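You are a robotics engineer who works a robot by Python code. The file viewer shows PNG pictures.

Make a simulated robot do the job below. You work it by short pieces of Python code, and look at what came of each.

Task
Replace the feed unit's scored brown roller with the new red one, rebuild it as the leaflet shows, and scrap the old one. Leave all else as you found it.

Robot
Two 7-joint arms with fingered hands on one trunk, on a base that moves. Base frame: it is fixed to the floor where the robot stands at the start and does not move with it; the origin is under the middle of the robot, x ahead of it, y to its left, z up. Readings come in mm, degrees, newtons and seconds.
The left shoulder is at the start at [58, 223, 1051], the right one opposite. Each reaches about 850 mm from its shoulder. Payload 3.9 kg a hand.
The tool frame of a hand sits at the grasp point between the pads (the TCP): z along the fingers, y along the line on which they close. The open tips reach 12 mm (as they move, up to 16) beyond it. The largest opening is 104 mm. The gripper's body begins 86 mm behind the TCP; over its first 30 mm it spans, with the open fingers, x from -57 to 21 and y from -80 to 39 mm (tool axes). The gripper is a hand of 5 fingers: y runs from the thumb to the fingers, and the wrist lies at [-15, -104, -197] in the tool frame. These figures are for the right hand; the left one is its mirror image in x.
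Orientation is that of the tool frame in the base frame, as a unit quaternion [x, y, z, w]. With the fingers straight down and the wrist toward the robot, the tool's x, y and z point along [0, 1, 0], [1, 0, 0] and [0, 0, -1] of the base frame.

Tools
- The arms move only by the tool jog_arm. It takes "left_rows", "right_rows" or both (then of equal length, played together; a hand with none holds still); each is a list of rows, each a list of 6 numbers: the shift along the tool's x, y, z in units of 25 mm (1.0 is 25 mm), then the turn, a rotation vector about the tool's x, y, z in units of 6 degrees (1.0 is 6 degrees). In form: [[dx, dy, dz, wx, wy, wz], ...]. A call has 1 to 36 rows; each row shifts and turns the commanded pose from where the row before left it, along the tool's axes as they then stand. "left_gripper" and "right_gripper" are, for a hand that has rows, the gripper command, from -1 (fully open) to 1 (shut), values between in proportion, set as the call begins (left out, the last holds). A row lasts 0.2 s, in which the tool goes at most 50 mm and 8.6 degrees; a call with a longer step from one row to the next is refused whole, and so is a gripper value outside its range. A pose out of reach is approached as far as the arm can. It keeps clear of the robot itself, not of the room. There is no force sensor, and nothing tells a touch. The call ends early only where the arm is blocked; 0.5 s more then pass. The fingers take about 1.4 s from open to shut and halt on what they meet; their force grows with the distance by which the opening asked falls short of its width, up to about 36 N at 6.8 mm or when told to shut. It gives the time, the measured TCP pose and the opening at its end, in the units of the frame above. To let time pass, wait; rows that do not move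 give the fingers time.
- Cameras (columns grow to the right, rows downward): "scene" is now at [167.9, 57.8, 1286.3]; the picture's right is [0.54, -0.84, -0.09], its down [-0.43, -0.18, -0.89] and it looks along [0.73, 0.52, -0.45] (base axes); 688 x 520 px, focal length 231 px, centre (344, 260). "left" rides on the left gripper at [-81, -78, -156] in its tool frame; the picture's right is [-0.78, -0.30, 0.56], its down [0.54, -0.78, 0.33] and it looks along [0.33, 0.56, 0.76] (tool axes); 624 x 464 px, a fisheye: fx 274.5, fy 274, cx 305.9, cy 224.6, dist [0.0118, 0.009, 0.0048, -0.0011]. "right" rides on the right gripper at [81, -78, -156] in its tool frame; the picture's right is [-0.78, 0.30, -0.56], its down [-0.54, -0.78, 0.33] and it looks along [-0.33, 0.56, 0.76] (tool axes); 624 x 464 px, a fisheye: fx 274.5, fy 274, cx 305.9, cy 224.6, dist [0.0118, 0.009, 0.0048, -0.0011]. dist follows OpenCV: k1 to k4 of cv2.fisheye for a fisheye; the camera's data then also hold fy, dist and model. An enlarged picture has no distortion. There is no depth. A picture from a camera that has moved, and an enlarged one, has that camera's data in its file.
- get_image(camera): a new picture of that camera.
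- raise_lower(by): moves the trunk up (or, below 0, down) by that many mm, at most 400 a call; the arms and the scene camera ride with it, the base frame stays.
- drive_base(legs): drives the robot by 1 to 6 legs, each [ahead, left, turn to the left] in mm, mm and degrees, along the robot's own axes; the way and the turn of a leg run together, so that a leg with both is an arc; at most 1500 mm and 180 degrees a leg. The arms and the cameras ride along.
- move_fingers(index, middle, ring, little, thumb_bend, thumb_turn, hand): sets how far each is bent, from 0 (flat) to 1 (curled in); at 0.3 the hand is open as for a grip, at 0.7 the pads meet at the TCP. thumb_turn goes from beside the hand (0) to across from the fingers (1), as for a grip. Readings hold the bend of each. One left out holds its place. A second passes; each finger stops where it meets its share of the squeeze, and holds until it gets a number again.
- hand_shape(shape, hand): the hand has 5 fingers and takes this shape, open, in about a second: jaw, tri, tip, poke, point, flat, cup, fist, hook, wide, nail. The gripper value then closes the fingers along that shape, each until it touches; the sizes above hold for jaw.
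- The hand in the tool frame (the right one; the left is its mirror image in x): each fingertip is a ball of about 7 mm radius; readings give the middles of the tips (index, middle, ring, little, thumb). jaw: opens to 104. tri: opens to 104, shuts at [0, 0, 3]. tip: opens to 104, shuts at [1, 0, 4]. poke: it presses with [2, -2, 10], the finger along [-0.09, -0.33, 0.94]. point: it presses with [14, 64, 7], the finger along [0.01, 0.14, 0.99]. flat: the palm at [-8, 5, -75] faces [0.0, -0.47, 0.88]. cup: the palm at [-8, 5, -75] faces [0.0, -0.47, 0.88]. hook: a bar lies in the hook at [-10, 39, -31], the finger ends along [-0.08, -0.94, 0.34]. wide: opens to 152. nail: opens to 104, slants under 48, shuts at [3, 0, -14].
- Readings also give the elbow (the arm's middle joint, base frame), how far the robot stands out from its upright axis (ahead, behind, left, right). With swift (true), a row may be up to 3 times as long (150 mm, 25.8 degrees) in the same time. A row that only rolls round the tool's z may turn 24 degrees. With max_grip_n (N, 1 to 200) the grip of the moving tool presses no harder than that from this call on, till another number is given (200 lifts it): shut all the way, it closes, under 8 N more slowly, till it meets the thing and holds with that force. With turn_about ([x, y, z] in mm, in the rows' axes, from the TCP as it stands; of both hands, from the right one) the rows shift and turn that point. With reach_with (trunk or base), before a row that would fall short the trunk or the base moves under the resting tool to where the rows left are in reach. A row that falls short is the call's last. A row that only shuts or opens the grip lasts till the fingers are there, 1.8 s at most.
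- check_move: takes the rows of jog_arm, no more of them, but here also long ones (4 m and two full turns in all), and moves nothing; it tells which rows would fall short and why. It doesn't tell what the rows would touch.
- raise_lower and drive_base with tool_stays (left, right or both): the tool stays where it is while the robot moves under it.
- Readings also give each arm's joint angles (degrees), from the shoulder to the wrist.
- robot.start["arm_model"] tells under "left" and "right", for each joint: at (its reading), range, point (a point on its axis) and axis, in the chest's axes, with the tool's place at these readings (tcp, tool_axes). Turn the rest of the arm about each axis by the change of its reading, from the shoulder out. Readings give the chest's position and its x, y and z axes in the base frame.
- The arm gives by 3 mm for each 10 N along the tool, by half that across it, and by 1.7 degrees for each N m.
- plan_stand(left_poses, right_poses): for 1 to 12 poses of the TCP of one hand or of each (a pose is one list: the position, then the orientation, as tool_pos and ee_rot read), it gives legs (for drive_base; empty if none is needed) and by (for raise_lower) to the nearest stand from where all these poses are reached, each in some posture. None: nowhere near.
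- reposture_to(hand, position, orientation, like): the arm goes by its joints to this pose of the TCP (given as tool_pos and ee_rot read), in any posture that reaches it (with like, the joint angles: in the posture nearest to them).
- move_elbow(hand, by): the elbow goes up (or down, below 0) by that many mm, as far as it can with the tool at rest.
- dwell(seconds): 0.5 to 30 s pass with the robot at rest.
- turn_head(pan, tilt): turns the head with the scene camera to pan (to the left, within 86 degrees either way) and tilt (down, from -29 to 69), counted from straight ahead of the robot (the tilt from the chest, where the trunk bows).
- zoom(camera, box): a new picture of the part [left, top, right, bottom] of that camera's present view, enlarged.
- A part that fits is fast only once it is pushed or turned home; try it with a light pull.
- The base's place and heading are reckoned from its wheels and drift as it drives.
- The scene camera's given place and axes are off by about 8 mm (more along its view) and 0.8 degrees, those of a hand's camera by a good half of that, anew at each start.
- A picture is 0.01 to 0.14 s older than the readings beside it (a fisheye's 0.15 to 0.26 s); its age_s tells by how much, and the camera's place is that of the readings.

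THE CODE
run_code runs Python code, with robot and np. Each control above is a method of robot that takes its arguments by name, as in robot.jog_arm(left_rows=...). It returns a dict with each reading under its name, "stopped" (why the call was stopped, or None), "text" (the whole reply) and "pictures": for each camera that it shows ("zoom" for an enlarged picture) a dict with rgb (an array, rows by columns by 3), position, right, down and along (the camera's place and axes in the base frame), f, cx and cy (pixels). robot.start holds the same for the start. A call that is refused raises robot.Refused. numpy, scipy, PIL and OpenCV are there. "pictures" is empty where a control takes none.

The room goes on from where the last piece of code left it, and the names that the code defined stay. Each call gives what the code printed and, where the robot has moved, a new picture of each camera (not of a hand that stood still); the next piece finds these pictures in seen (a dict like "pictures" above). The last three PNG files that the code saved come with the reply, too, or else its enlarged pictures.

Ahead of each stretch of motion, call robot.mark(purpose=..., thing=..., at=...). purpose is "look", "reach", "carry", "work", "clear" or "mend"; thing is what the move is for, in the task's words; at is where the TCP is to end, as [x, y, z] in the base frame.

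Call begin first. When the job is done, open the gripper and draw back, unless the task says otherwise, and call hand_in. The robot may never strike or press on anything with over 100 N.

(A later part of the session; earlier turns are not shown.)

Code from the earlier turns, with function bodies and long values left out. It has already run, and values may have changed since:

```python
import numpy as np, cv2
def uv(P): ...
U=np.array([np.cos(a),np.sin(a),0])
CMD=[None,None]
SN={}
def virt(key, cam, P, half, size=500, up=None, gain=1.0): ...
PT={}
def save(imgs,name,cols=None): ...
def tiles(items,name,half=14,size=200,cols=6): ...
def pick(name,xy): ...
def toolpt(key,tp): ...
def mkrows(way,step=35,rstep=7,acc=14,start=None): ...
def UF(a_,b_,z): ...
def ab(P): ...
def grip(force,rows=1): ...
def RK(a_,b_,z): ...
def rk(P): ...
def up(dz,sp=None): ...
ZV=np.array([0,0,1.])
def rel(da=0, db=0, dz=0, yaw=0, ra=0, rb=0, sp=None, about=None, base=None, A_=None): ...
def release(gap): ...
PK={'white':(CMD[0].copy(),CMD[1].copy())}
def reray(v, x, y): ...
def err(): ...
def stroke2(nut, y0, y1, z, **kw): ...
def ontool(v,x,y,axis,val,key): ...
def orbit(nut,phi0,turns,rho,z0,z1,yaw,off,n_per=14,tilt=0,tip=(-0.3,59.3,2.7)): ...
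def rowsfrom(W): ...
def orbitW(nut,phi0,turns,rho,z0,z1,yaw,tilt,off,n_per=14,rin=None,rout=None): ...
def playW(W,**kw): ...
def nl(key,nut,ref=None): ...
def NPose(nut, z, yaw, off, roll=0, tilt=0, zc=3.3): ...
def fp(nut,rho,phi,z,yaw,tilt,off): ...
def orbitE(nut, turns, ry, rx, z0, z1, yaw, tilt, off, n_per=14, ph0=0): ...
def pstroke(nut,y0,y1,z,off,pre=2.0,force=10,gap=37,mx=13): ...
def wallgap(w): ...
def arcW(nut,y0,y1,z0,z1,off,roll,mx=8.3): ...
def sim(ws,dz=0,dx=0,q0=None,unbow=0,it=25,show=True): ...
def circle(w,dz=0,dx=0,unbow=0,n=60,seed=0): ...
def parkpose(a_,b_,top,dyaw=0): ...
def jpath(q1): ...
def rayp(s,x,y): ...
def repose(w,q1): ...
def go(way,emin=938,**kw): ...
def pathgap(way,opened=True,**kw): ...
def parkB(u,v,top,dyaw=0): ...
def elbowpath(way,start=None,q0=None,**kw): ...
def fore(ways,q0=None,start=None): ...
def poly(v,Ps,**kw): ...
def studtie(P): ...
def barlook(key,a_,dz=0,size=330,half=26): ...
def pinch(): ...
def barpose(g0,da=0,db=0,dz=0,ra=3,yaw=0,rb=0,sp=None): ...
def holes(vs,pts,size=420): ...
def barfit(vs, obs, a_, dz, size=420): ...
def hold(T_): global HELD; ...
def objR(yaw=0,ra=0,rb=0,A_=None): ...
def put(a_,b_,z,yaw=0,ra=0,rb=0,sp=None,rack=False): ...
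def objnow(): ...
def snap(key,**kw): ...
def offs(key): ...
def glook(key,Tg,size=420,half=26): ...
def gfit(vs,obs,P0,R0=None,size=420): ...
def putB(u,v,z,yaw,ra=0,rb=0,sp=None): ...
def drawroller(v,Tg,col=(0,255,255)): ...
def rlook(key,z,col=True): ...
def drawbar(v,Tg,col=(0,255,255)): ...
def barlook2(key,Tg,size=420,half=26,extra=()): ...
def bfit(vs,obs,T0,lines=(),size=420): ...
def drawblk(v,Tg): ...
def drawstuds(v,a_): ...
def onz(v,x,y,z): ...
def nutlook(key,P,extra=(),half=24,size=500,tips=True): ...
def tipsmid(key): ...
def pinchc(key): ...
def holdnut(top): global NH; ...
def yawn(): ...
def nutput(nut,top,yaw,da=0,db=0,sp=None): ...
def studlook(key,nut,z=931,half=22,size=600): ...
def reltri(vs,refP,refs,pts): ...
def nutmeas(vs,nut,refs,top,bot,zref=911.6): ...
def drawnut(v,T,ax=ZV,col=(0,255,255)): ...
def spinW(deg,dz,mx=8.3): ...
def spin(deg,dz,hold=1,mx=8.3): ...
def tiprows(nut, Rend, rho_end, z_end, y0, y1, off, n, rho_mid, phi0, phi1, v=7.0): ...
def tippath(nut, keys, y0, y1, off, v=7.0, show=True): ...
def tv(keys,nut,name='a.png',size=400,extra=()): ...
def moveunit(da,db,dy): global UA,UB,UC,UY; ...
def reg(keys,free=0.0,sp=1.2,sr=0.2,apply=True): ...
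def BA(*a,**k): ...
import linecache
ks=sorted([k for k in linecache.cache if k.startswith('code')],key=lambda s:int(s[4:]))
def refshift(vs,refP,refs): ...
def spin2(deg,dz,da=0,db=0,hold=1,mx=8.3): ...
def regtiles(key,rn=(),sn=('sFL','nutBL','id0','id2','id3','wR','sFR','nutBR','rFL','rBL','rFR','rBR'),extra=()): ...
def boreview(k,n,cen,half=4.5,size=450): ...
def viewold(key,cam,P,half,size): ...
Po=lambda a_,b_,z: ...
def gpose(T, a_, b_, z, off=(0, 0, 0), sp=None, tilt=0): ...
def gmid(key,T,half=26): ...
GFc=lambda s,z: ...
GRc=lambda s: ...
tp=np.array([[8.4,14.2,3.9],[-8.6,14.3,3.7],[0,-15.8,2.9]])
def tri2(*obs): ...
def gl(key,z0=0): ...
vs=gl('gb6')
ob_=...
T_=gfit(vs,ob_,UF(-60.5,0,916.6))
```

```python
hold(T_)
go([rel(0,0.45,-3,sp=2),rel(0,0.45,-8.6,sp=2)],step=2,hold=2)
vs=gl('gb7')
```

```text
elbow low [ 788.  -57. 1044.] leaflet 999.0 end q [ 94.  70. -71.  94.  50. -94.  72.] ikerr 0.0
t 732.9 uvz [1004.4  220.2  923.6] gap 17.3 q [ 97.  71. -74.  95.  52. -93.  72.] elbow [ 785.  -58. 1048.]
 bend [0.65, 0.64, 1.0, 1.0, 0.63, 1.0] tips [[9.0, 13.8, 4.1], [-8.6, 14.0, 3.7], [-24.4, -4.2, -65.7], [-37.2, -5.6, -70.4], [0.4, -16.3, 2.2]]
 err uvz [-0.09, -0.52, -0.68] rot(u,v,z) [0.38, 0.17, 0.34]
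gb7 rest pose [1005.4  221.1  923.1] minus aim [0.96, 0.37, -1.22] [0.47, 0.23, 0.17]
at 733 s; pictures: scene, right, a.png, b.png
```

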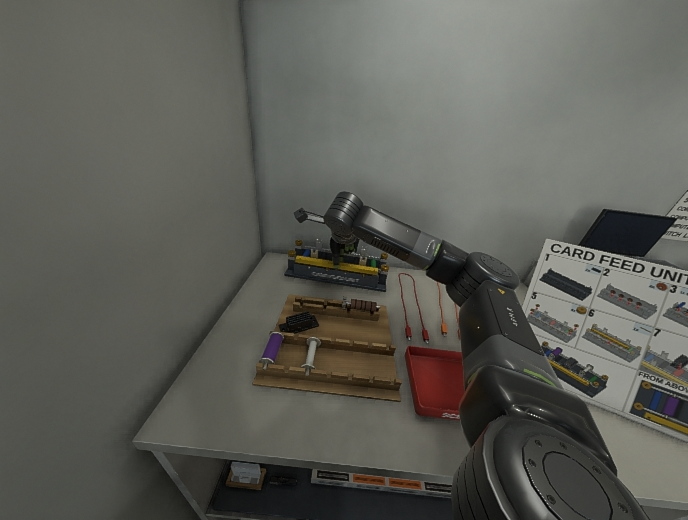

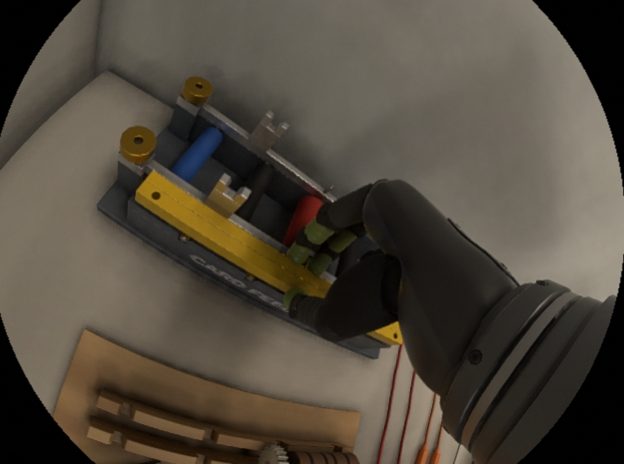

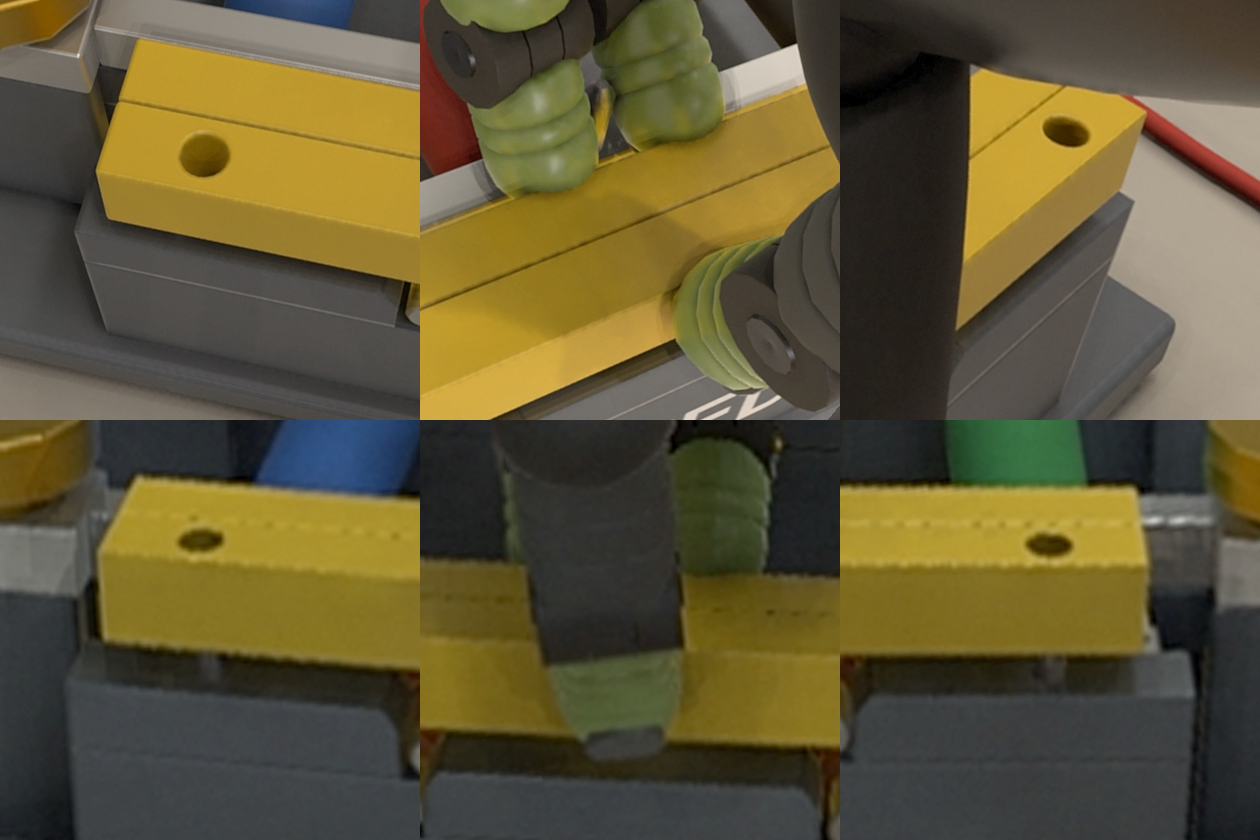

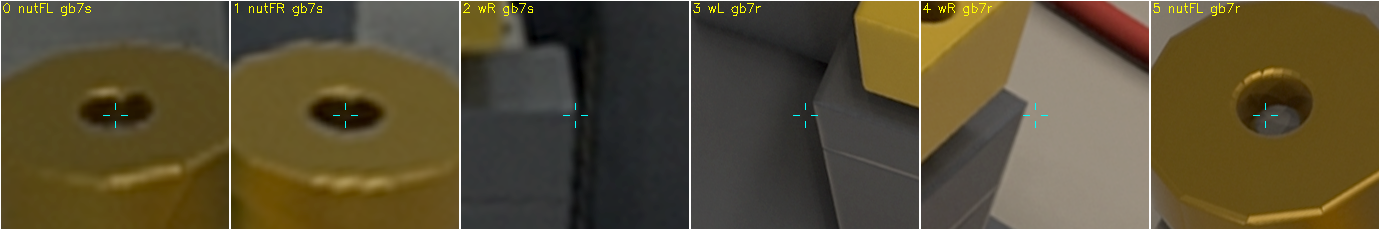

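```python
robot.mark(purpose='clear',thing='yellow guard',at=[float(x) for x in up(30)[0]])
release(26)
Tn=(UF(-60.6,0,902.5),objR());E=[Tn[0]+Tn[1]@np.array(p) for p in ((0,111.6,5),(12,0,8),(0,-111.6,5))]
snap('gb8',rbox=None,sbox=None,rP=E+[PT[n] for n in ('wL','wR','nutFL')],sP=E+[PT[n] for n in ('wL','wR','nutFL','nutFR')])
vs=[virt('gb8',c_,P,26,420,gain=1.15) for c_ in ('right','scene') for P in E];save(vs,'a.png',3)
```

```text
t 734.0 uvz [1004.5  222.1  922.8] gap 26.6 q [ 97.  71. -74.  95.  52. -93.  72.] elbow [ 785.  -58. 1048.]
 bend [0.62, 0.61, 1.0, 1.0, 0.59, 1.0] tips [[9.1, 18.2, 2.6], [-8.4, 19.0, 3.3], [-24.4, -4.2, -65.7], [-37.2, -5.6, -70.4], [-1.2, -18.5, 2.0]]
gb8 rest pose [1005.2  220.4  922.1] minus aim [0.76, -0.37, -2.17] [0.45, 0.21, 0.21]
at 734 s; pictures: scene, right, a.png
```

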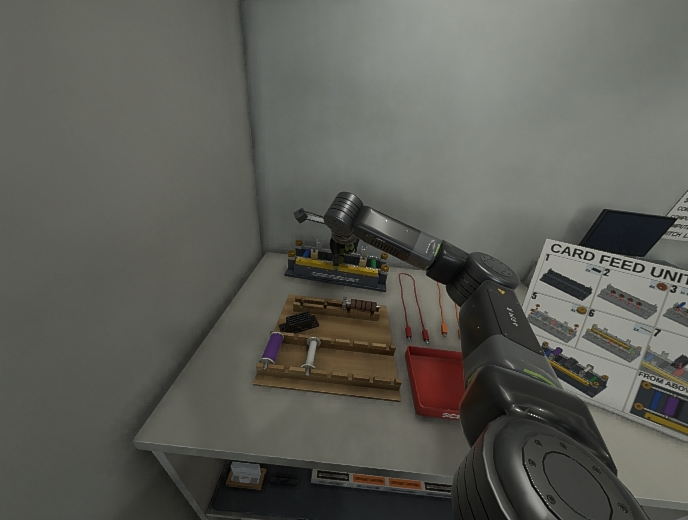

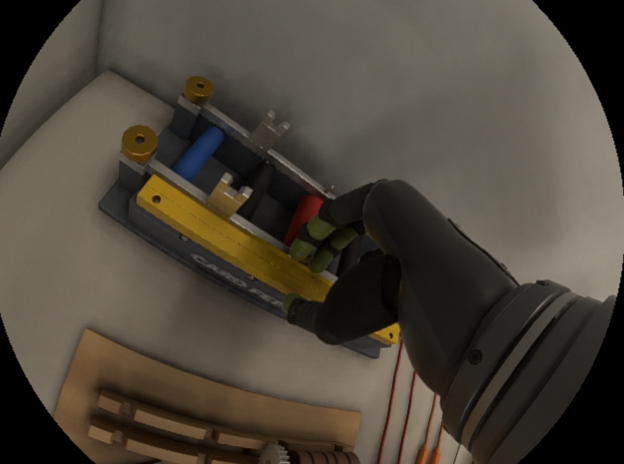

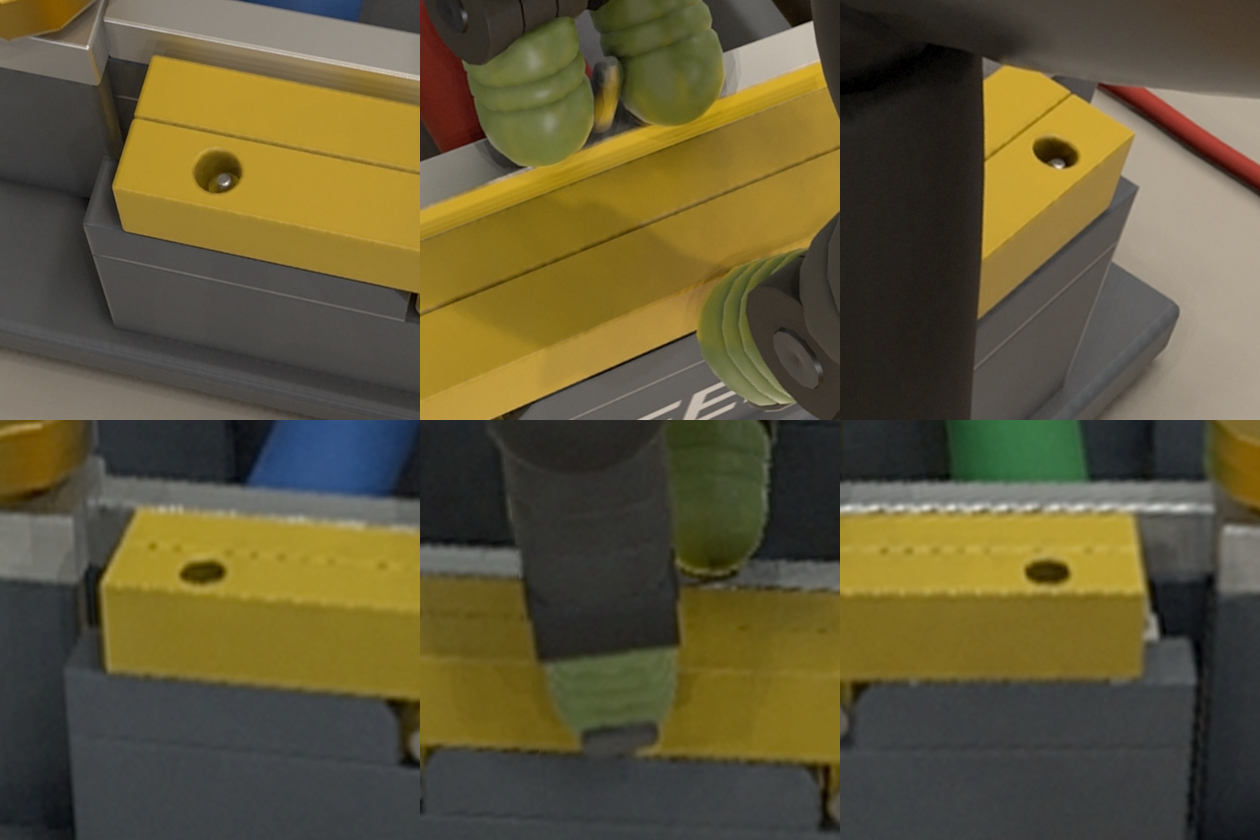

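```python
out=''
for k in ks:
    s=''.join(linecache.cache[k][2])
    if 42<=int(k[4:])<=66:
        out+='#### '+k+'\n'+'\n'.join(l[:260] for l in s.split('\n') if not l.startswith('    ') and not l.startswith('def ') and l.strip() and not l.startswith('pick(') and not l.startswith('tiles('))+'\n'
print(len(out));print(out[-13000:])
for k in ('h0','h1','h2','u0','u1','u2','w0','w1','w2','w3'):
    s=SN[k];print(k,s['gap'],s['tips'][[0,1,4]].tolist(),rk(s['cmd'][0]).round(1))
```

```text
z(vS,978,487,875)))
print('roller ends',[uv(onz(vT,x,y,875)).round(1).tolist() for x,y in [(651,670),(704,757),(563,706),(594,687),(631,821),(660,804)]])
#### code46
robot.mark(purpose='reach',thing='white spool',at=list(UF(0,-75,941)))
r=go([PU(0.7,-75,968,90.3),PU(0.7,-75,941.8,90.3)+(12,)],gap=32)
LU=['nutFL','nutBL','nutFR','nutBR','ghL','ghR','pinF']
vs=quick('w0',UF(0,-75,938),half=55,rP=[UF(-38,-75,938),UF(38,-75,938)]+[PT[n] for n in LU])
#### code47
BA(verbose=False,sp=1.0,sr=0.18);setunit();print(CAL,np.round(VN[('w0','right')],2));offs('w0');offs('p2')
GR={}
r=grip(10)
GR['white']=(CMD[0].copy(),CMD[1].copy())
vs=quick('w1',UF(0,-75,938),half=55,rP=[UF(-38,-75,938)])
#### code48
snap('w1',rbox=None,sbox=None,rP=[UF(0,-75,938),UF(-38,-75,938)]+[PT[n] for n in LU],sP=[UF(0,-75,938)]+[PT[n] for n in LU])
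#### code49
BA(verbose=False,sp=1.0,sr=0.18);setunit();print(CAL);[offs(k) for k in ('p2','w0','w1')]
print({k:np.round(v,2).tolist() for k,v in VN.items()})
#### code50
import inspect
VS={('p0','right'):2.5,('p1','right'):3,('p2','right'):2.5,('w0','right'):3}
BA(True);[offs(k) for k in ('w1',)]
print('leaflet BL',uv(onz(seen['scene'],500,367,853)))
c,C=chest();q,e=ik2('right',c,C,*PZ(722,248,895,90),last['right_joint angles']);print(q,uv(C@fk('right',q)[2][3]+c))
#### code51
setrack()
robot.mark(purpose='carry',thing='white spool',at=list(RK(3,40,879)))
r=go([up(15,8),up(40,25),PZ(900,190,975,89),PR_(3,40.5,935,90),PR_(3,40.5,904,90)+(20,)],hold=2)
LR=['rFL','rFR','rBL','rBR']
vs=quick('w2',RK(0,40,888),half=60,rP=[RK(-38,40,885),RK(38,40,885)]+[PT[n] for n in LR+LU],sP=[PT[n] for n in LR+LU])
#### code52
PT.update(railFL=RK(-35,136,882.5),railBL=RK(41.2,136,882.5),railFR=RK(-35,-136,882.5),railBR=RK(41.2,-136,882.5),redB=RK(43.3,-80,876.3))
for k in (-3,-1,0,1):PT[f'nf{k}']=RK(-38.1,40*k,873.3);PT[f'nb{k}']=RK(38.1,40*k,873.3)
N2=['railFL','railFR','redB','nf-1','nf0','nb-1','nb0']
snap('w2',rbox=(100,150,330,464),sbox=(245,330,410,414),sP=[PT[n] for n in LR+['nutFL']])
#### code53
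LEVEL.append(['nf-1','nf0','nb-1','nb0']);LEVEL.append(['railFL','railFR'])
BA();setrack();offs('w2');offs('w1')
for n in ['nf-1','nf0','nb-1','nb0','railFL','rFL']:print(n,rk(PT[n]))
print(rk(truepose('w2')[0]))
vs=[virt('w2',c,RK(0,40,895),60,600) for c in ('right','scene')]
ZV=np.array([0,0,1.])
for v in vs:drawspool(v,RK(0,40,901),RA)
save(vs,'a.png')
#### code54
Xf,e=tri((vs[0],198,480),(vs[1],300,466));print('front axle end',rk(Xf),e)
Xg,e=tri((vs[0],225,428),(vs[1],302,418));print('front flange face',rk(Xg),e)
vs=[virt('w2',c,RK(0,40,901),50,700) for c in ('right','scene')]
ax=spoolaxis(2.2,0)
for v in vs:drawspool(v,Xf+ax*43,ax)
print(rk(Xf+ax*43))
save(vs,'a.png')
#### code55
r=go([rel(-1.6,3,-5,-2.2,A_=RA,sp=8),rel(-1.6,3,-22.3,-2.2,A_=RA,sp=7)],hold=1)
vs=quick('w3',RK(0,40,876),half=55,rP=[RK(-38,40,876)],sP=[])
#### code56
PK={'white':(CMD[0].copy(),CMD[1].copy())}
robot.mark(purpose='clear',thing='white spool',at=list(CMD[0]+[0,0,40]))
release(32)
robot.mark(purpose='reach',thing='purple spool',at=list(UF(0,75,942)))
r=go([up(22,20),up(55),PZ(900,270,985,88),PU(-1.2,74.6,985,88.3),PU(-1.2,74.6,942,88.3)+(16,)],gap=46,hold=2)
vs=quick('u0',UF(0,75,938),half=55,rP=[UF(-38,75,938)]+[PT[n] for n in LU],sP=[RK(0,40,876)])
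#### code57
snap('u0',rbox=None,sbox=None,rP=[UF(0,75,938),PT['rBL'],PT['pinF'],UF(38,0,924.5)],sP=[UF(0,75,938)])
BA();offs('u0')
grip(10);GR['purple']=(CMD[0].copy(),CMD[1].copy())
robot.mark(purpose='carry',thing='purple spool',at=list(RK(0,120,879)))
r=go([up(15,8),up(40,25),PZ(900,310,975,88),PR_(0,120.5,935,88.2),PR_(0,120.5,902,88.2)+(20,)],hold=2)
PT['nf3']=RK(-39,120.5,872.7);PT['nb3']=RK(37.8,120.5,872.7);PT['nf2']=RK(-39,80.5,872.7);PT['nb2']=RK(37.8,80.5,872.7)
N3=['rFL','railFL','nf2','nb2','nf0','nb0']
vs=quick('u1',RK(0,120,897),half=55,rP=[RK(-38,120,890)]+[PT[n] for n in N3],sP=[PT[n] for n in N3])
#### code58
LEVEL[-2]+=['nf2','nb2']
# keep the picks as rays before the calibration changes
ob('_ax',vs[0],174,491);ob('_ax',vs[1],227,469);ob('_fl',vs[0],205,450);ob('_fl',vs[1],245,428)
PT['_ax']=RK(-43,120,898);PT['_fl']=RK(-33,120,898)
BA();setrack();offs('u1');print(rk(PT['_ax']),rk(PT['_fl']),rk(truepose('u1')[0]),[rk(PT[n]) for n in ('nf2','nb2')])
droptmp()
vs=[virt('u1',c,RK(0,120,899),55,700) for c in ('right','scene')]
ax=spoolaxis(0,0)
for v in vs:drawspool(v,PT['_ax']+ax*43.5,ax)
save(vs,'a.png')
#### code59
r=go([rel(-0.4,0.7,-5,1.1,A_=RA,sp=8),rel(-0.4,0.7,-24,1.1,A_=RA,sp=7)],hold=1)
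vs=quick('u2',RK(0,120,876),half=55,rP=[RK(-38,120,876)],sP=[])
#### code60
PK['purple']=(CMD[0].copy(),CMD[1].copy())
robot.mark(purpose='clear',thing='purple spool',at=list(CMD[0]+[0,0,40]))
release(44)
robot.mark(purpose='reach',thing='finned head',at=list(UF(0,0,936)))
r=go([up(26,20),up(58),PZ(900,280,980,88),PU(-1,-0.2,980,88.5),PU(-1,-0.2,936.3,88.5)+(16,)],hold=2)
vs=quick('h0',UF(0,0,930),half=60,rP=[UF(-38,0,924),UF(-38,-75,940),UF(-38,75,940)]+[PT[n] for n in LU])
vw=[virt(k,c,B(1150,490,880),110,450) for k,c in (('p2','right'),('p1','right'),('p1','scene'))];save(vw,'c.png')
#### code61
X,e=tri((vw[0],236,288),(vw[1],692-450,287),(vw[2],1146-900,287));print('bench back-left corner',uv(X),ab(X),e)
A_=[];b_=[]
for v,(x,y) in zip(vw,[(190,172),(638-450,178),(1090-900,180)]):
W=np.r_[np.linalg.lstsq(np.array(A_),np.array(b_),rcond=None)[0],0];print('wall corner',uv(W),np.array(A_)@W[:2]-b_)
print('bench back edge',[uv(onz(SN['p1']['scene']['full'],x,y,851)) for x,y in [(266,253),(420,270),(500,279)]])
print('tray',[uv(onz(SN['p1']['scene']['full'],x,y,878)) for x,y in [(406,347),(472,353),(414,409)]])
BA();setrack();offs('h0')
#### code62
print('double rail',[uv(onz(SN['p1']['scene']['full'],x,y,856)) for x,y in [(294,311),(378,321)]])
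grip(14);GR['head']=(CMD[0].copy(),CMD[1].copy())
robot.mark(purpose='carry',thing='finned head',at=list(RK(96,95,879)))
r=go([up(16,6)],hold=2)
vs=quick('h1',UF(0,0,935),half=65,rP=[UF(-38,0,924),UF(-38,-75,940),UF(-38,75,940)]+[PT[n] for n in LU])
#### code63
va=virt('p1','right',B(860,290,870),70,600);vb=virt('p1','scene',B(860,290,870),70,600);save([va,vb],'a.png')
#### code64
X,e=tri((va,204,219),(vb,175,279));print(rk(X),e);X,e=tri((va,308,155),(vb,196,198));print(rk(X),e)
ob('_h',vs[0],218,449);ob('_h',vs[1],294,391);ob('_c1',vs[0],131,440);ob('_c1',vs[1],204,404);ob('_c2',vs[0],281,515);ob('_c2',vs[1],378,411)
for n in ('_h','_c1','_c2'):PT[n]=UF(-40,0,930)
BA();setrack();offs('h1');print([ab(PT[n]) for n in ('_h','_c1','_c2')]);droptmp()
#### code65
pred(PR_(87.5,85,878,30))
r=go([up(25),PZ(930,260,968,60),PR_(87.5,85,925,30),PR_(87.5,85,886,30)+(20,),PR_(87.5,85,878.2,30)+(5,)],hold=1)
vs=quick('h2',RK(87.5,85,868),half=70)
#### code66
PK['head']=(CMD[0].copy(),CMD[1].copy())
q=pred(PU(-57.8,0,917,0,-21))
for u_,v_ in ((955,215),(955,280),(955,340)):q=pred(PB(u_,v_,866,-2.7,-21))
for w in (PB(770,385,862,90),PB(770,435,862,90),PU(38,144,922,70,0,25),PU(38,144,922,70,0,-25)):q=pred(w);print(uv(w[1][:,2]))
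vC=virt('p2','scene',UF(0,0,905),185,(1400,700));vD=virt('p1','right',UF(-70,0,865),190,(1000,700));save([vC],'a.png');save([vD],'b.png')

h0 43.9 [[8.6, 29.1, 3.5], [-8.6, 28.4, 3.9], [0.1, -30.1, 3.5]] [336.9   9.9 936.3]
h1 22.3 [[8.6, 18.3, 4.1], [-8.4, 17.9, 3.8], [1.2, -19.9, 3.1]] [336.9   9.9 952.3]
h2 22.4 [[8.6, 18.3, 4.1], [-8.4, 17.9, 3.8], [1.2, -19.9, 3.1]] [ 87.7  85.2 878.2]
u0 45.0 [[8.3, 29.5, 4.3], [-9.4, 30.1, 3.9], [-0.3, -31.2, 3.0]] [340.7  85.7 942. ]
u1 21.7 [[9.5, 16.7, 4.1], [-8.5, 17.4, 4.1], [-0.2, -20.0, 2.7]] [  0.4 121.5 902. ]
u2 21.8 [[9.5, 16.7, 4.1], [-8.5, 17.4, 4.1], [-0.2, -20.0, 2.7]] [  0.  122.2 878. ]
w0 30.3 [[8.2, 22.8, 3.8], [-8.8, 23.3, 4.0], [-0.4, -24.2, 2.8]] [336.9 -65.3 941.8]
w1 8.3 [[8.7, 11.4, 4.8], [-8.4, 10.4, 4.4], [-0.7, -13.2, 2.3]] [336.9 -65.3 941.8]
w2 9.1 [[9.9, 10.1, 3.7], [-8.4, 10.4, 4.4], [-0.7, -13.2, 2.3]] [  4.3  39.4 904. ]
w3 9.2 [[9.1, 9.4, 4.5], [-8.4, 10.4, 4.4], [-0.7, -13.2, 2.3]] [  2.7  42.4 881.7]
at 734 s; pictures: none, as the robot has not moved
```

```python
Ph,Rh_=PK['head']
hov=(Ph+ZV*24,Rh_,12)
way=[up(10,6),up(34,20),rel(-60,15,44,yaw=6),(Ph+ZV*66+U*20,Rh_),(Ph+ZV*44,Rh_),hov]
fore([way])
robot.mark(purpose='reach',thing='finned head',at=[float(x) for x in Ph])
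go(way[:1],quiet=True) if False else None
go(way,hold=2,gap=27) if False else None
rows,poses=mkrows(way);print(len(rows),[round(float(p[2]),0) for p,_ in poses])
```

```text
low [ 788.  -62. 1042.] end [ 788.  -62. 1042.] [ 95.  71. -73. 128.  60. -91.  73.] err 0.0
13 [930.0, 937.0, 954.0, 962.0, 967.0, 964.0, 958.0, 952.0, 946.0, 934.0, 922.0, 910.0, 902.0]
at 734 s; pictures: none, as the robot has not moved
```

```python
go(way,hold=2,gap=44)
ya=np.degrees(np.arctan2(Rh_[:,1]@UB,Rh_[:,1]@UA))
THp=(RK(87.5,85,855.6),objR(ya-88.6))
E=[THp[0]+THp[1]@np.array(p) for p in ((-38,0,4),(0,0,14),(38,0,4))]
snap('ha0',rbox=None,sbox=None,rP=E+[PT['rFL'],PT['rBL']],sP=E+[PT[n] for n in ('rFL','rBL','rFR','rBR')])
vs=[virt('ha0',c_,E[1],58,700,gain=1.35) for c_ in ('right','scene')];save(vs,'a.png')
tiles([(n,'ha0',c_) for c_ in ('scene','right') for n in ('rFL','rBL','rFR')],'b.png',half=10,size=230)
```

```text
elbow low [ 788.  -62. 1042.] leaflet 999.0 end q [ 95.  71. -73. 128.  60. -91.  73.] ikerr 0.0
t 737.1 uvz [804.4 291.5 900.4] gap 46.0 q [ 93.  72. -72. 129.  61. -90.  73.] elbow [ 783.  -65. 1041.]
 bend [0.53, 0.53, 0.95, 0.96, 0.51, 1.0] tips [[8.4, 30.3, 4.4], [-8.5, 30.5, 4.3], [-24.4, -7.2, -56.1], [-36.5, -8.0, -61.8], [-1.6, -30.3, 2.4]]
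 err uvz [-0.64, -1.54, -1.8] rot(u,v,z) [0.46, 0.36, 0.21]
ha0 rest pose [802.9 291.7 901.8] minus aim [-2.11, -1.31, -0.39] [0.38, 0.42, 0.06]
at 737 s; pictures: scene, right, a.png, b.png
```

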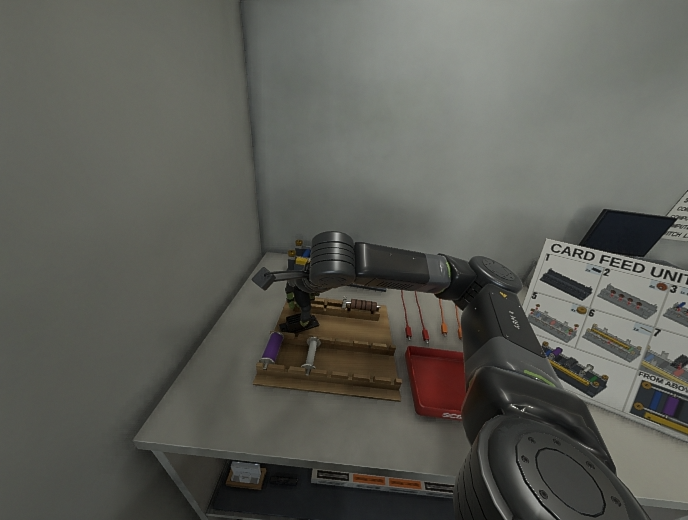

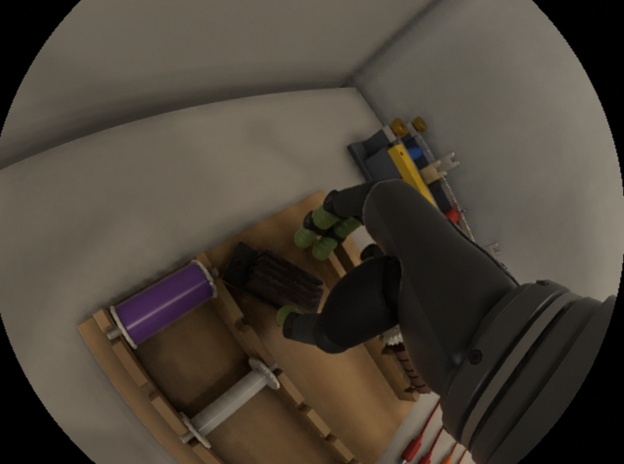

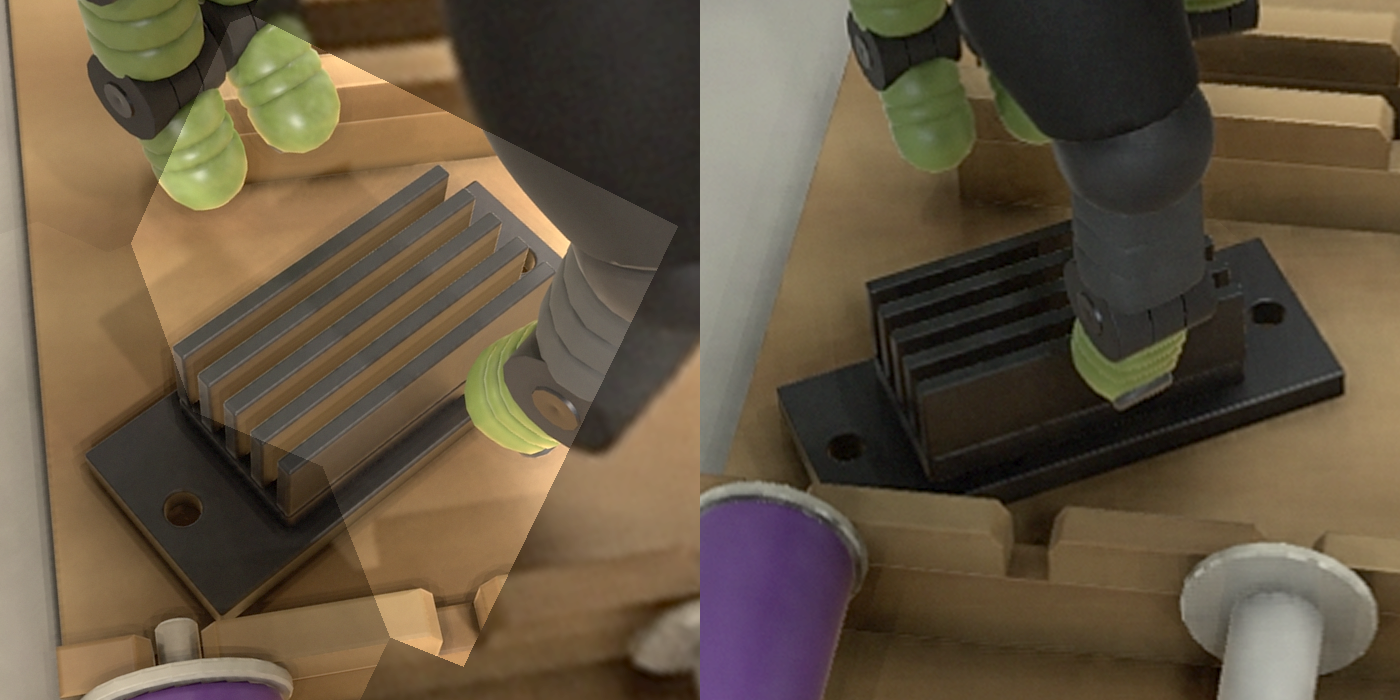

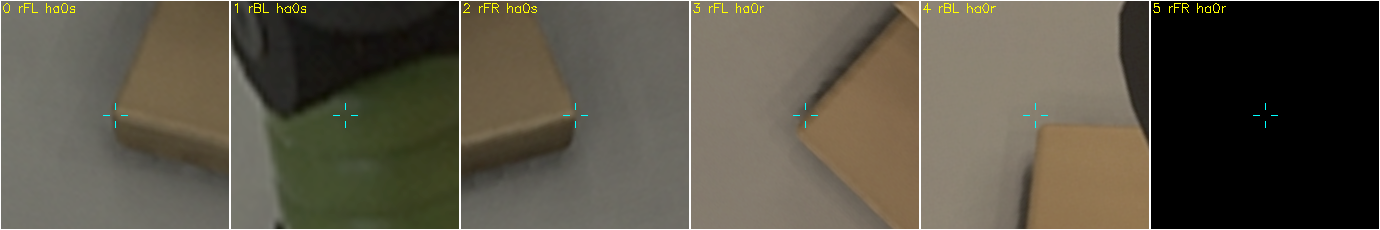

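```python
pick('b.png',[(115,112),(575,112),(798,129),(1040,126)]);reg('ha0');offs('ha0')
loc=lambda P,T:(T[1].T@(UF(*P)-T[0])).round(1).tolist()
for n,o in dict(hole=((vs[0],182,510),(vs[1],145,447)),cFL=((vs[0],86,458),(vs[1],78,388)),finFL=((vs[0],172,345),(vs[1],166,284)),finFR=((vs[0],288,475),(vs[1],221,392))).items():
    X,e=tri2(*o);print(n,loc(X,THp),e)
for p in ((569,313),(643,373),(559,237)):print(loc(onz(vs[1],*p,860.0),THp))
print(loc(onz(vs[0],222,615,860.0),THp),loc(onz(vs[0],440,165,880),THp),loc(onz(vs[0],556,271,880),THp))
tp=np.array([[8.4,30.2,4.2],[-8.6,30.2,4.2],[-0.3,-30.6,2.9]])
print([loc(ab(toolpt('ha0',t_)),THp) for t_ in tp])
```

```text
cost 0.7 unit [0.0, 0.0, 0.0] worst [('rFL', 'ha0', 'r', 0.03), ('rFL', 'ha0', 's', 0.02), ('rFR', 'ha0', 's', 0.02)] {('ha0', 'right'): [0.99, 0.89, -0.03, 0.03, -0.05, 0.02], ('ha0', 'scene'): [-0.03, -0.03, -0.07, -0.01, 0.01, -0.0]}
ha0 true [-259.9   56.   901.8] true-aim [-0.8, -0.93, -0.42] rot [0.36, 0.4, 0.08]
hole [-37.0, -0.4, 7.0] 0.1
cFL [-42.9, 16.8, 7.0] 0.21
finFL [-25.8, 14.6, 26.8] 0.2
finFR [-27.2, -14.4, 29.4] 0.08
[40.2, 0.8, 4.4]
[45.5, -17.2, 4.4]
[46.4, 18.3, 4.4]
[-42.7, -17.4, 4.4] [32.1, 14.5, 24.4] [31.7, -13.5, 24.4]
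[[-7.5, 29.5, 42.0], [9.5, 29.1, 41.8], [-0.2, -31.5, 43.3]]
at 737 s; pictures: none, as the robot has not moved
```

```python
h1=onz(vs[1],145,447,862.6);h2=onz(vs[1],569,313,862.6);print(loc(h1,THp),loc(h2,THp),np.linalg.norm(h1-h2))
yh=np.degrees(np.arctan2(h2[1]-h1[1],h2[0]-h1[0]));THp=(UF(*((h1+h2)/2)[:2],855.9),objR(yh));print(yh,ya-88.6)
c_=np.array(loc(ab(toolpt('ha0',np.array([0,-0.2,3.6]))),THp));print(c_)
d_=THp[1]@(np.array([0,0,18.5])-c_)
go([(CMD[0]+d_*[1,1,0.4],CMD[1],8),(CMD[0]+d_,CMD[1],7)],quiet=True)
grip(14);print(err())
hold(THp)
way=[up(14,6),up(48),put(-190,45,925,yh*0.65),put(-90,10,945,yh*0.15),put(-8,0,948,0,sp=14),put(0,0,932,0,sp=6)]
robot.mark(purpose='carry',thing='finned head',at=[float(x) for x in put(0,0,912.6)[0]])
go(way,hold=2)
def hl(key):
    Tn=objnow();E=[Tn[0]+Tn[1]@np.array(p) for p in ((-38,0,0),(38,0,0))]
    snap(key,rbox=None,sbox=None,rP=E+[PT[n] for n in ('wL','wR','nutFL','id1','id2','nutBL')],sP=E+[PT[n] for n in ('wL','wR','nutFL','nutFR','nutBL')])
    vs=[virt(key,c_,P,30,450,gain=1.4) for c_ in ('right','scene') for P in E];save(vs,'a.png',2)
    tiles([(n,key,'scene') for n in ('nutFL','nutBL','nutFR','wR','id1','id2')]+[(n,key,'right') for n in ('wL','wR','nutFL','id1','id2','nutBL')],'b.png',half=10,size=230);return vs
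vs=hl('ha1')
```

```text
[-37.0, -0.3, 7.0] [39.2, -1.5, 7.0] 76.1436513781307
-55.510447775468045 -54.56214432237044
[-0.9 -0.2 42.3]
t 739.8 uvz [804.4 291.6 877.2] gap 22.1 q [ 90.  73. -73. 129.  57. -87.  74.] elbow [ 782.  -68. 1034.]
 bend [0.61, 0.62, 0.97, 0.98, 0.61, 1.0] tips [[8.8, 18.5, 3.8], [-8.6, 17.7, 4.4], [-24.6, -6.7, -58.2], [-36.1, -7.6, -63.7], [0.0, -19.7, 2.4]]
[-1.2 -0.9 -1.2]
elbow low [ 785.  -65. 1035.] leaflet 999.0 end q [101.  60. -64.  42. 100. -87. -54.] ikerr 0.0
t 745.2 uvz [1059.   217.9  953.2] gap 21.4 q [101.  61. -64.  42. 100. -87. -54.] elbow [ 799.   -5. 1059.]
 bend [0.62, 0.62, 1.0, 1.0, 0.61, 1.0] tips [[8.8, 18.5, 3.8], [-8.6, 17.7, 4.4], [-25.1, -4.5, -66.9], [-36.6, -5.1, -71.3], [-0.9, -19.8, 2.5]]
 err uvz [-0.02, -0.64, -1.3] rot(u,v,z) [0.22, -0.05, 0.01]
ha1 rest pose [1059.1  219.   953. ] minus aim [0.07, 0.5, -1.5] [0.33, 0.0, -0.19]
at 745 s; pictures: scene, right, a.png, b.png
```

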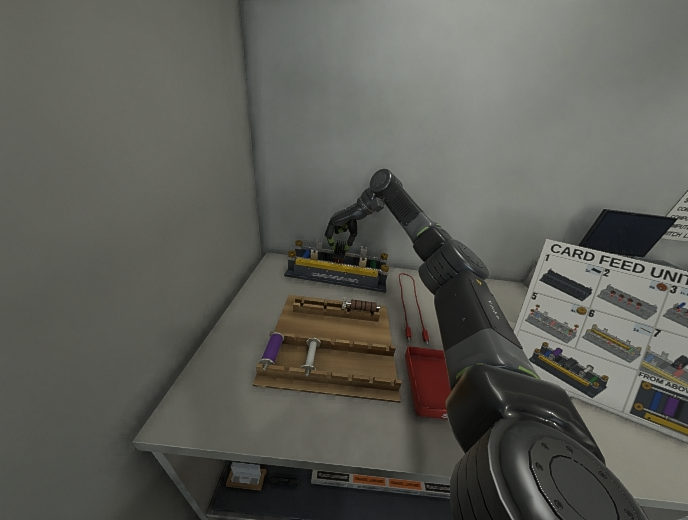

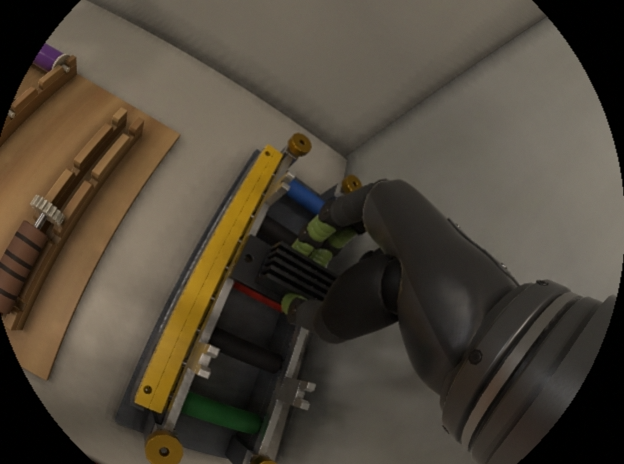

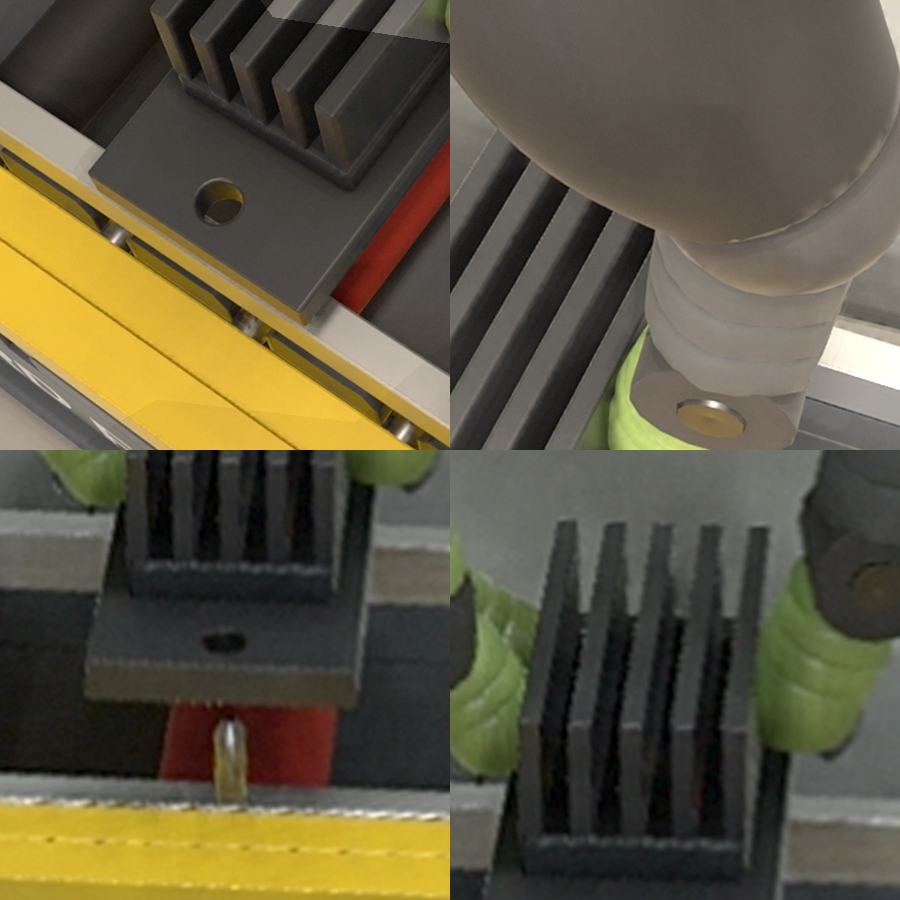

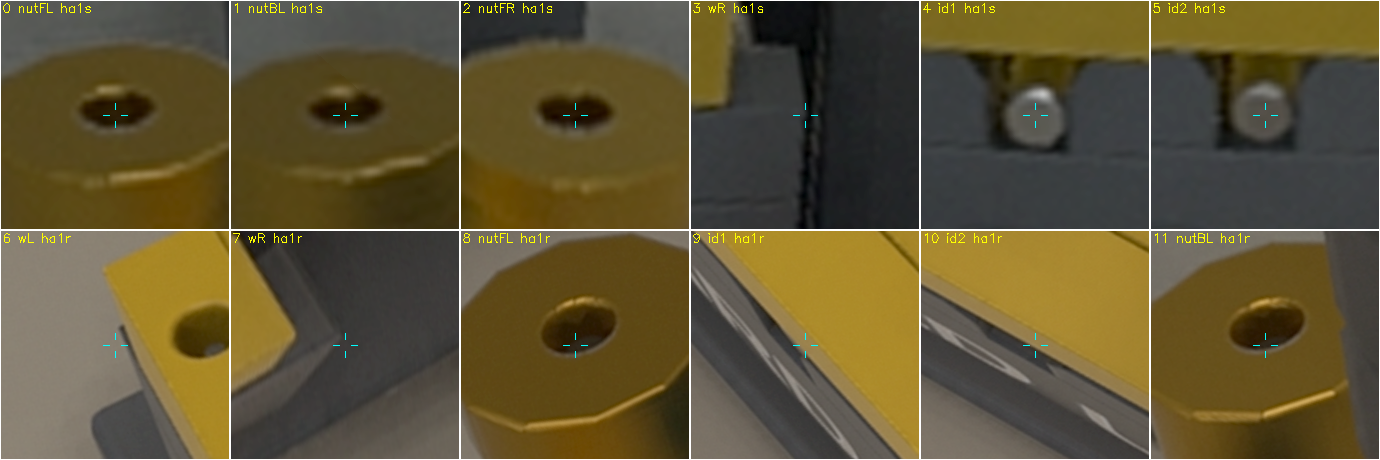

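```python
pick('b.png',[(117,110),(345,110),(575,112),(802,110),(1034,118),(1262,114),(119,328),(335,333),(579,325),(1267,326)]);reg('ha1');offs('ha1')
print('hole',tri2((vs[0],219,201),(vs[2],224,190)),'cL',tri2((vs[0],90,174),(vs[2],87,212)),'cR',tri2((vs[0],300,314),(vs[2],357,219)))
print('pinF',onz(vs[2],230,345,912.6),onz(vs[2],230,268,925))
zt=927+0
for zt in (957,959):print('mid fin',onz(vs[3],182,276,zt),onz(vs[3],211,75,zt),'outer',onz(vs[3],80,272,zt),onz(vs[3],117,72,zt),onz(vs[3],285,280,zt),onz(vs[3],309,79,zt))
tiles([(n,k,c_) for n in ('pinF','pinB') for k,c_ in (('gb6','right'),('gb5','right'),('nd9','right'),('nc3','right'),('ne5','scene'),('ne0','scene'))],'b.png',half=10,size=230)
```

```text
cost 3.1 unit [0.0, 0.0, -0.0] worst [('id1', 'ha1', 's', 0.52), ('nutFL', 'ha1', 's', 0.26), ('wR', 'ha1', 's', 0.26)] {('ha1', 'right'): [-0.92, -0.79, -1.12, -0.05, -0.04, -0.05], ('ha1', 'scene'): [-0.02, -0.04, -0.01, -0.02, 0.01, 0.01]}
ha1 true [ -1.4   1.4 951.9] true-aim [-1.08, 0.04, -2.62] rot [0.26, 0.01, -0.24]
hole ([-39.13, -0.36, 938.01], 0.51) cL ([-45.42, 17.09, 937.3], 0.58) cR ([-45.64, -18.43, 938.17], 0.5)
pinF [-37.3  -0.6 912.6] [-37.8  -0.7 925. ]
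mid fin [-24.7   0.3 957. ] [ 31.6   1.2 957. ] outer [-24.6  12.8 957. ] [ 31.6  13.6 957. ] [-24.8 -12.3 957. ] [ 31.4 -11.6 957. ]
mid fin [-28.5  -0.  959. ] [ 27.5   0.9 959. ] outer [-28.4  12.4 959. ] [ 27.5  13.1 959. ] [-28.5 -12.5 959. ] [ 27.3 -11.8 959. ]
at 745 s; pictures: b.png
```

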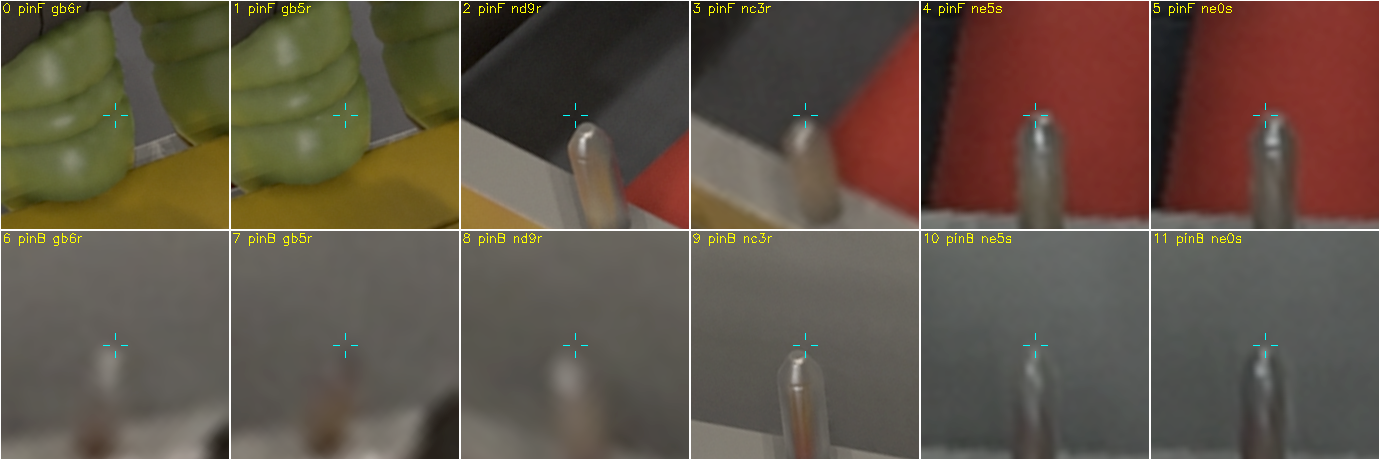

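```python
go([rel(1.3,-0.5,-4,-0.3,sp=3),rel(1.3,-0.5,-19.3,-0.3,sp=3.5)],step=3.5,hold=2)
vs=hl('ha2')
```

```text
elbow low [ 800.  -10. 1054.] leaflet 999.0 end q [ 98.  61. -64.  43. 101. -85. -54.] ikerr 0.0
t 746.9 uvz [1059.2  218.9  933.9] gap 21.1 q [ 98.  62. -63.  44. 101. -85. -54.] elbow [ 799.   -7. 1053.]
 bend [0.62, 0.62, 1.0, 1.0, 0.61, 1.0] tips [[8.8, 18.5, 3.8], [-8.6, 17.7, 4.4], [-25.1, -4.5, -66.9], [-36.6, -5.1, -71.3], [0.1, -20.6, 2.7]]
 err uvz [-1.08, 0.96, -1.3] rot(u,v,z) [0.22, -0.05, 0.31]
ha2 rest pose [1060.5  219.3  933.9] minus aim [0.3, 1.4, -1.26] [0.47, -0.04, 0.06]
at 747 s; pictures: scene, right, a.png, b.png
```

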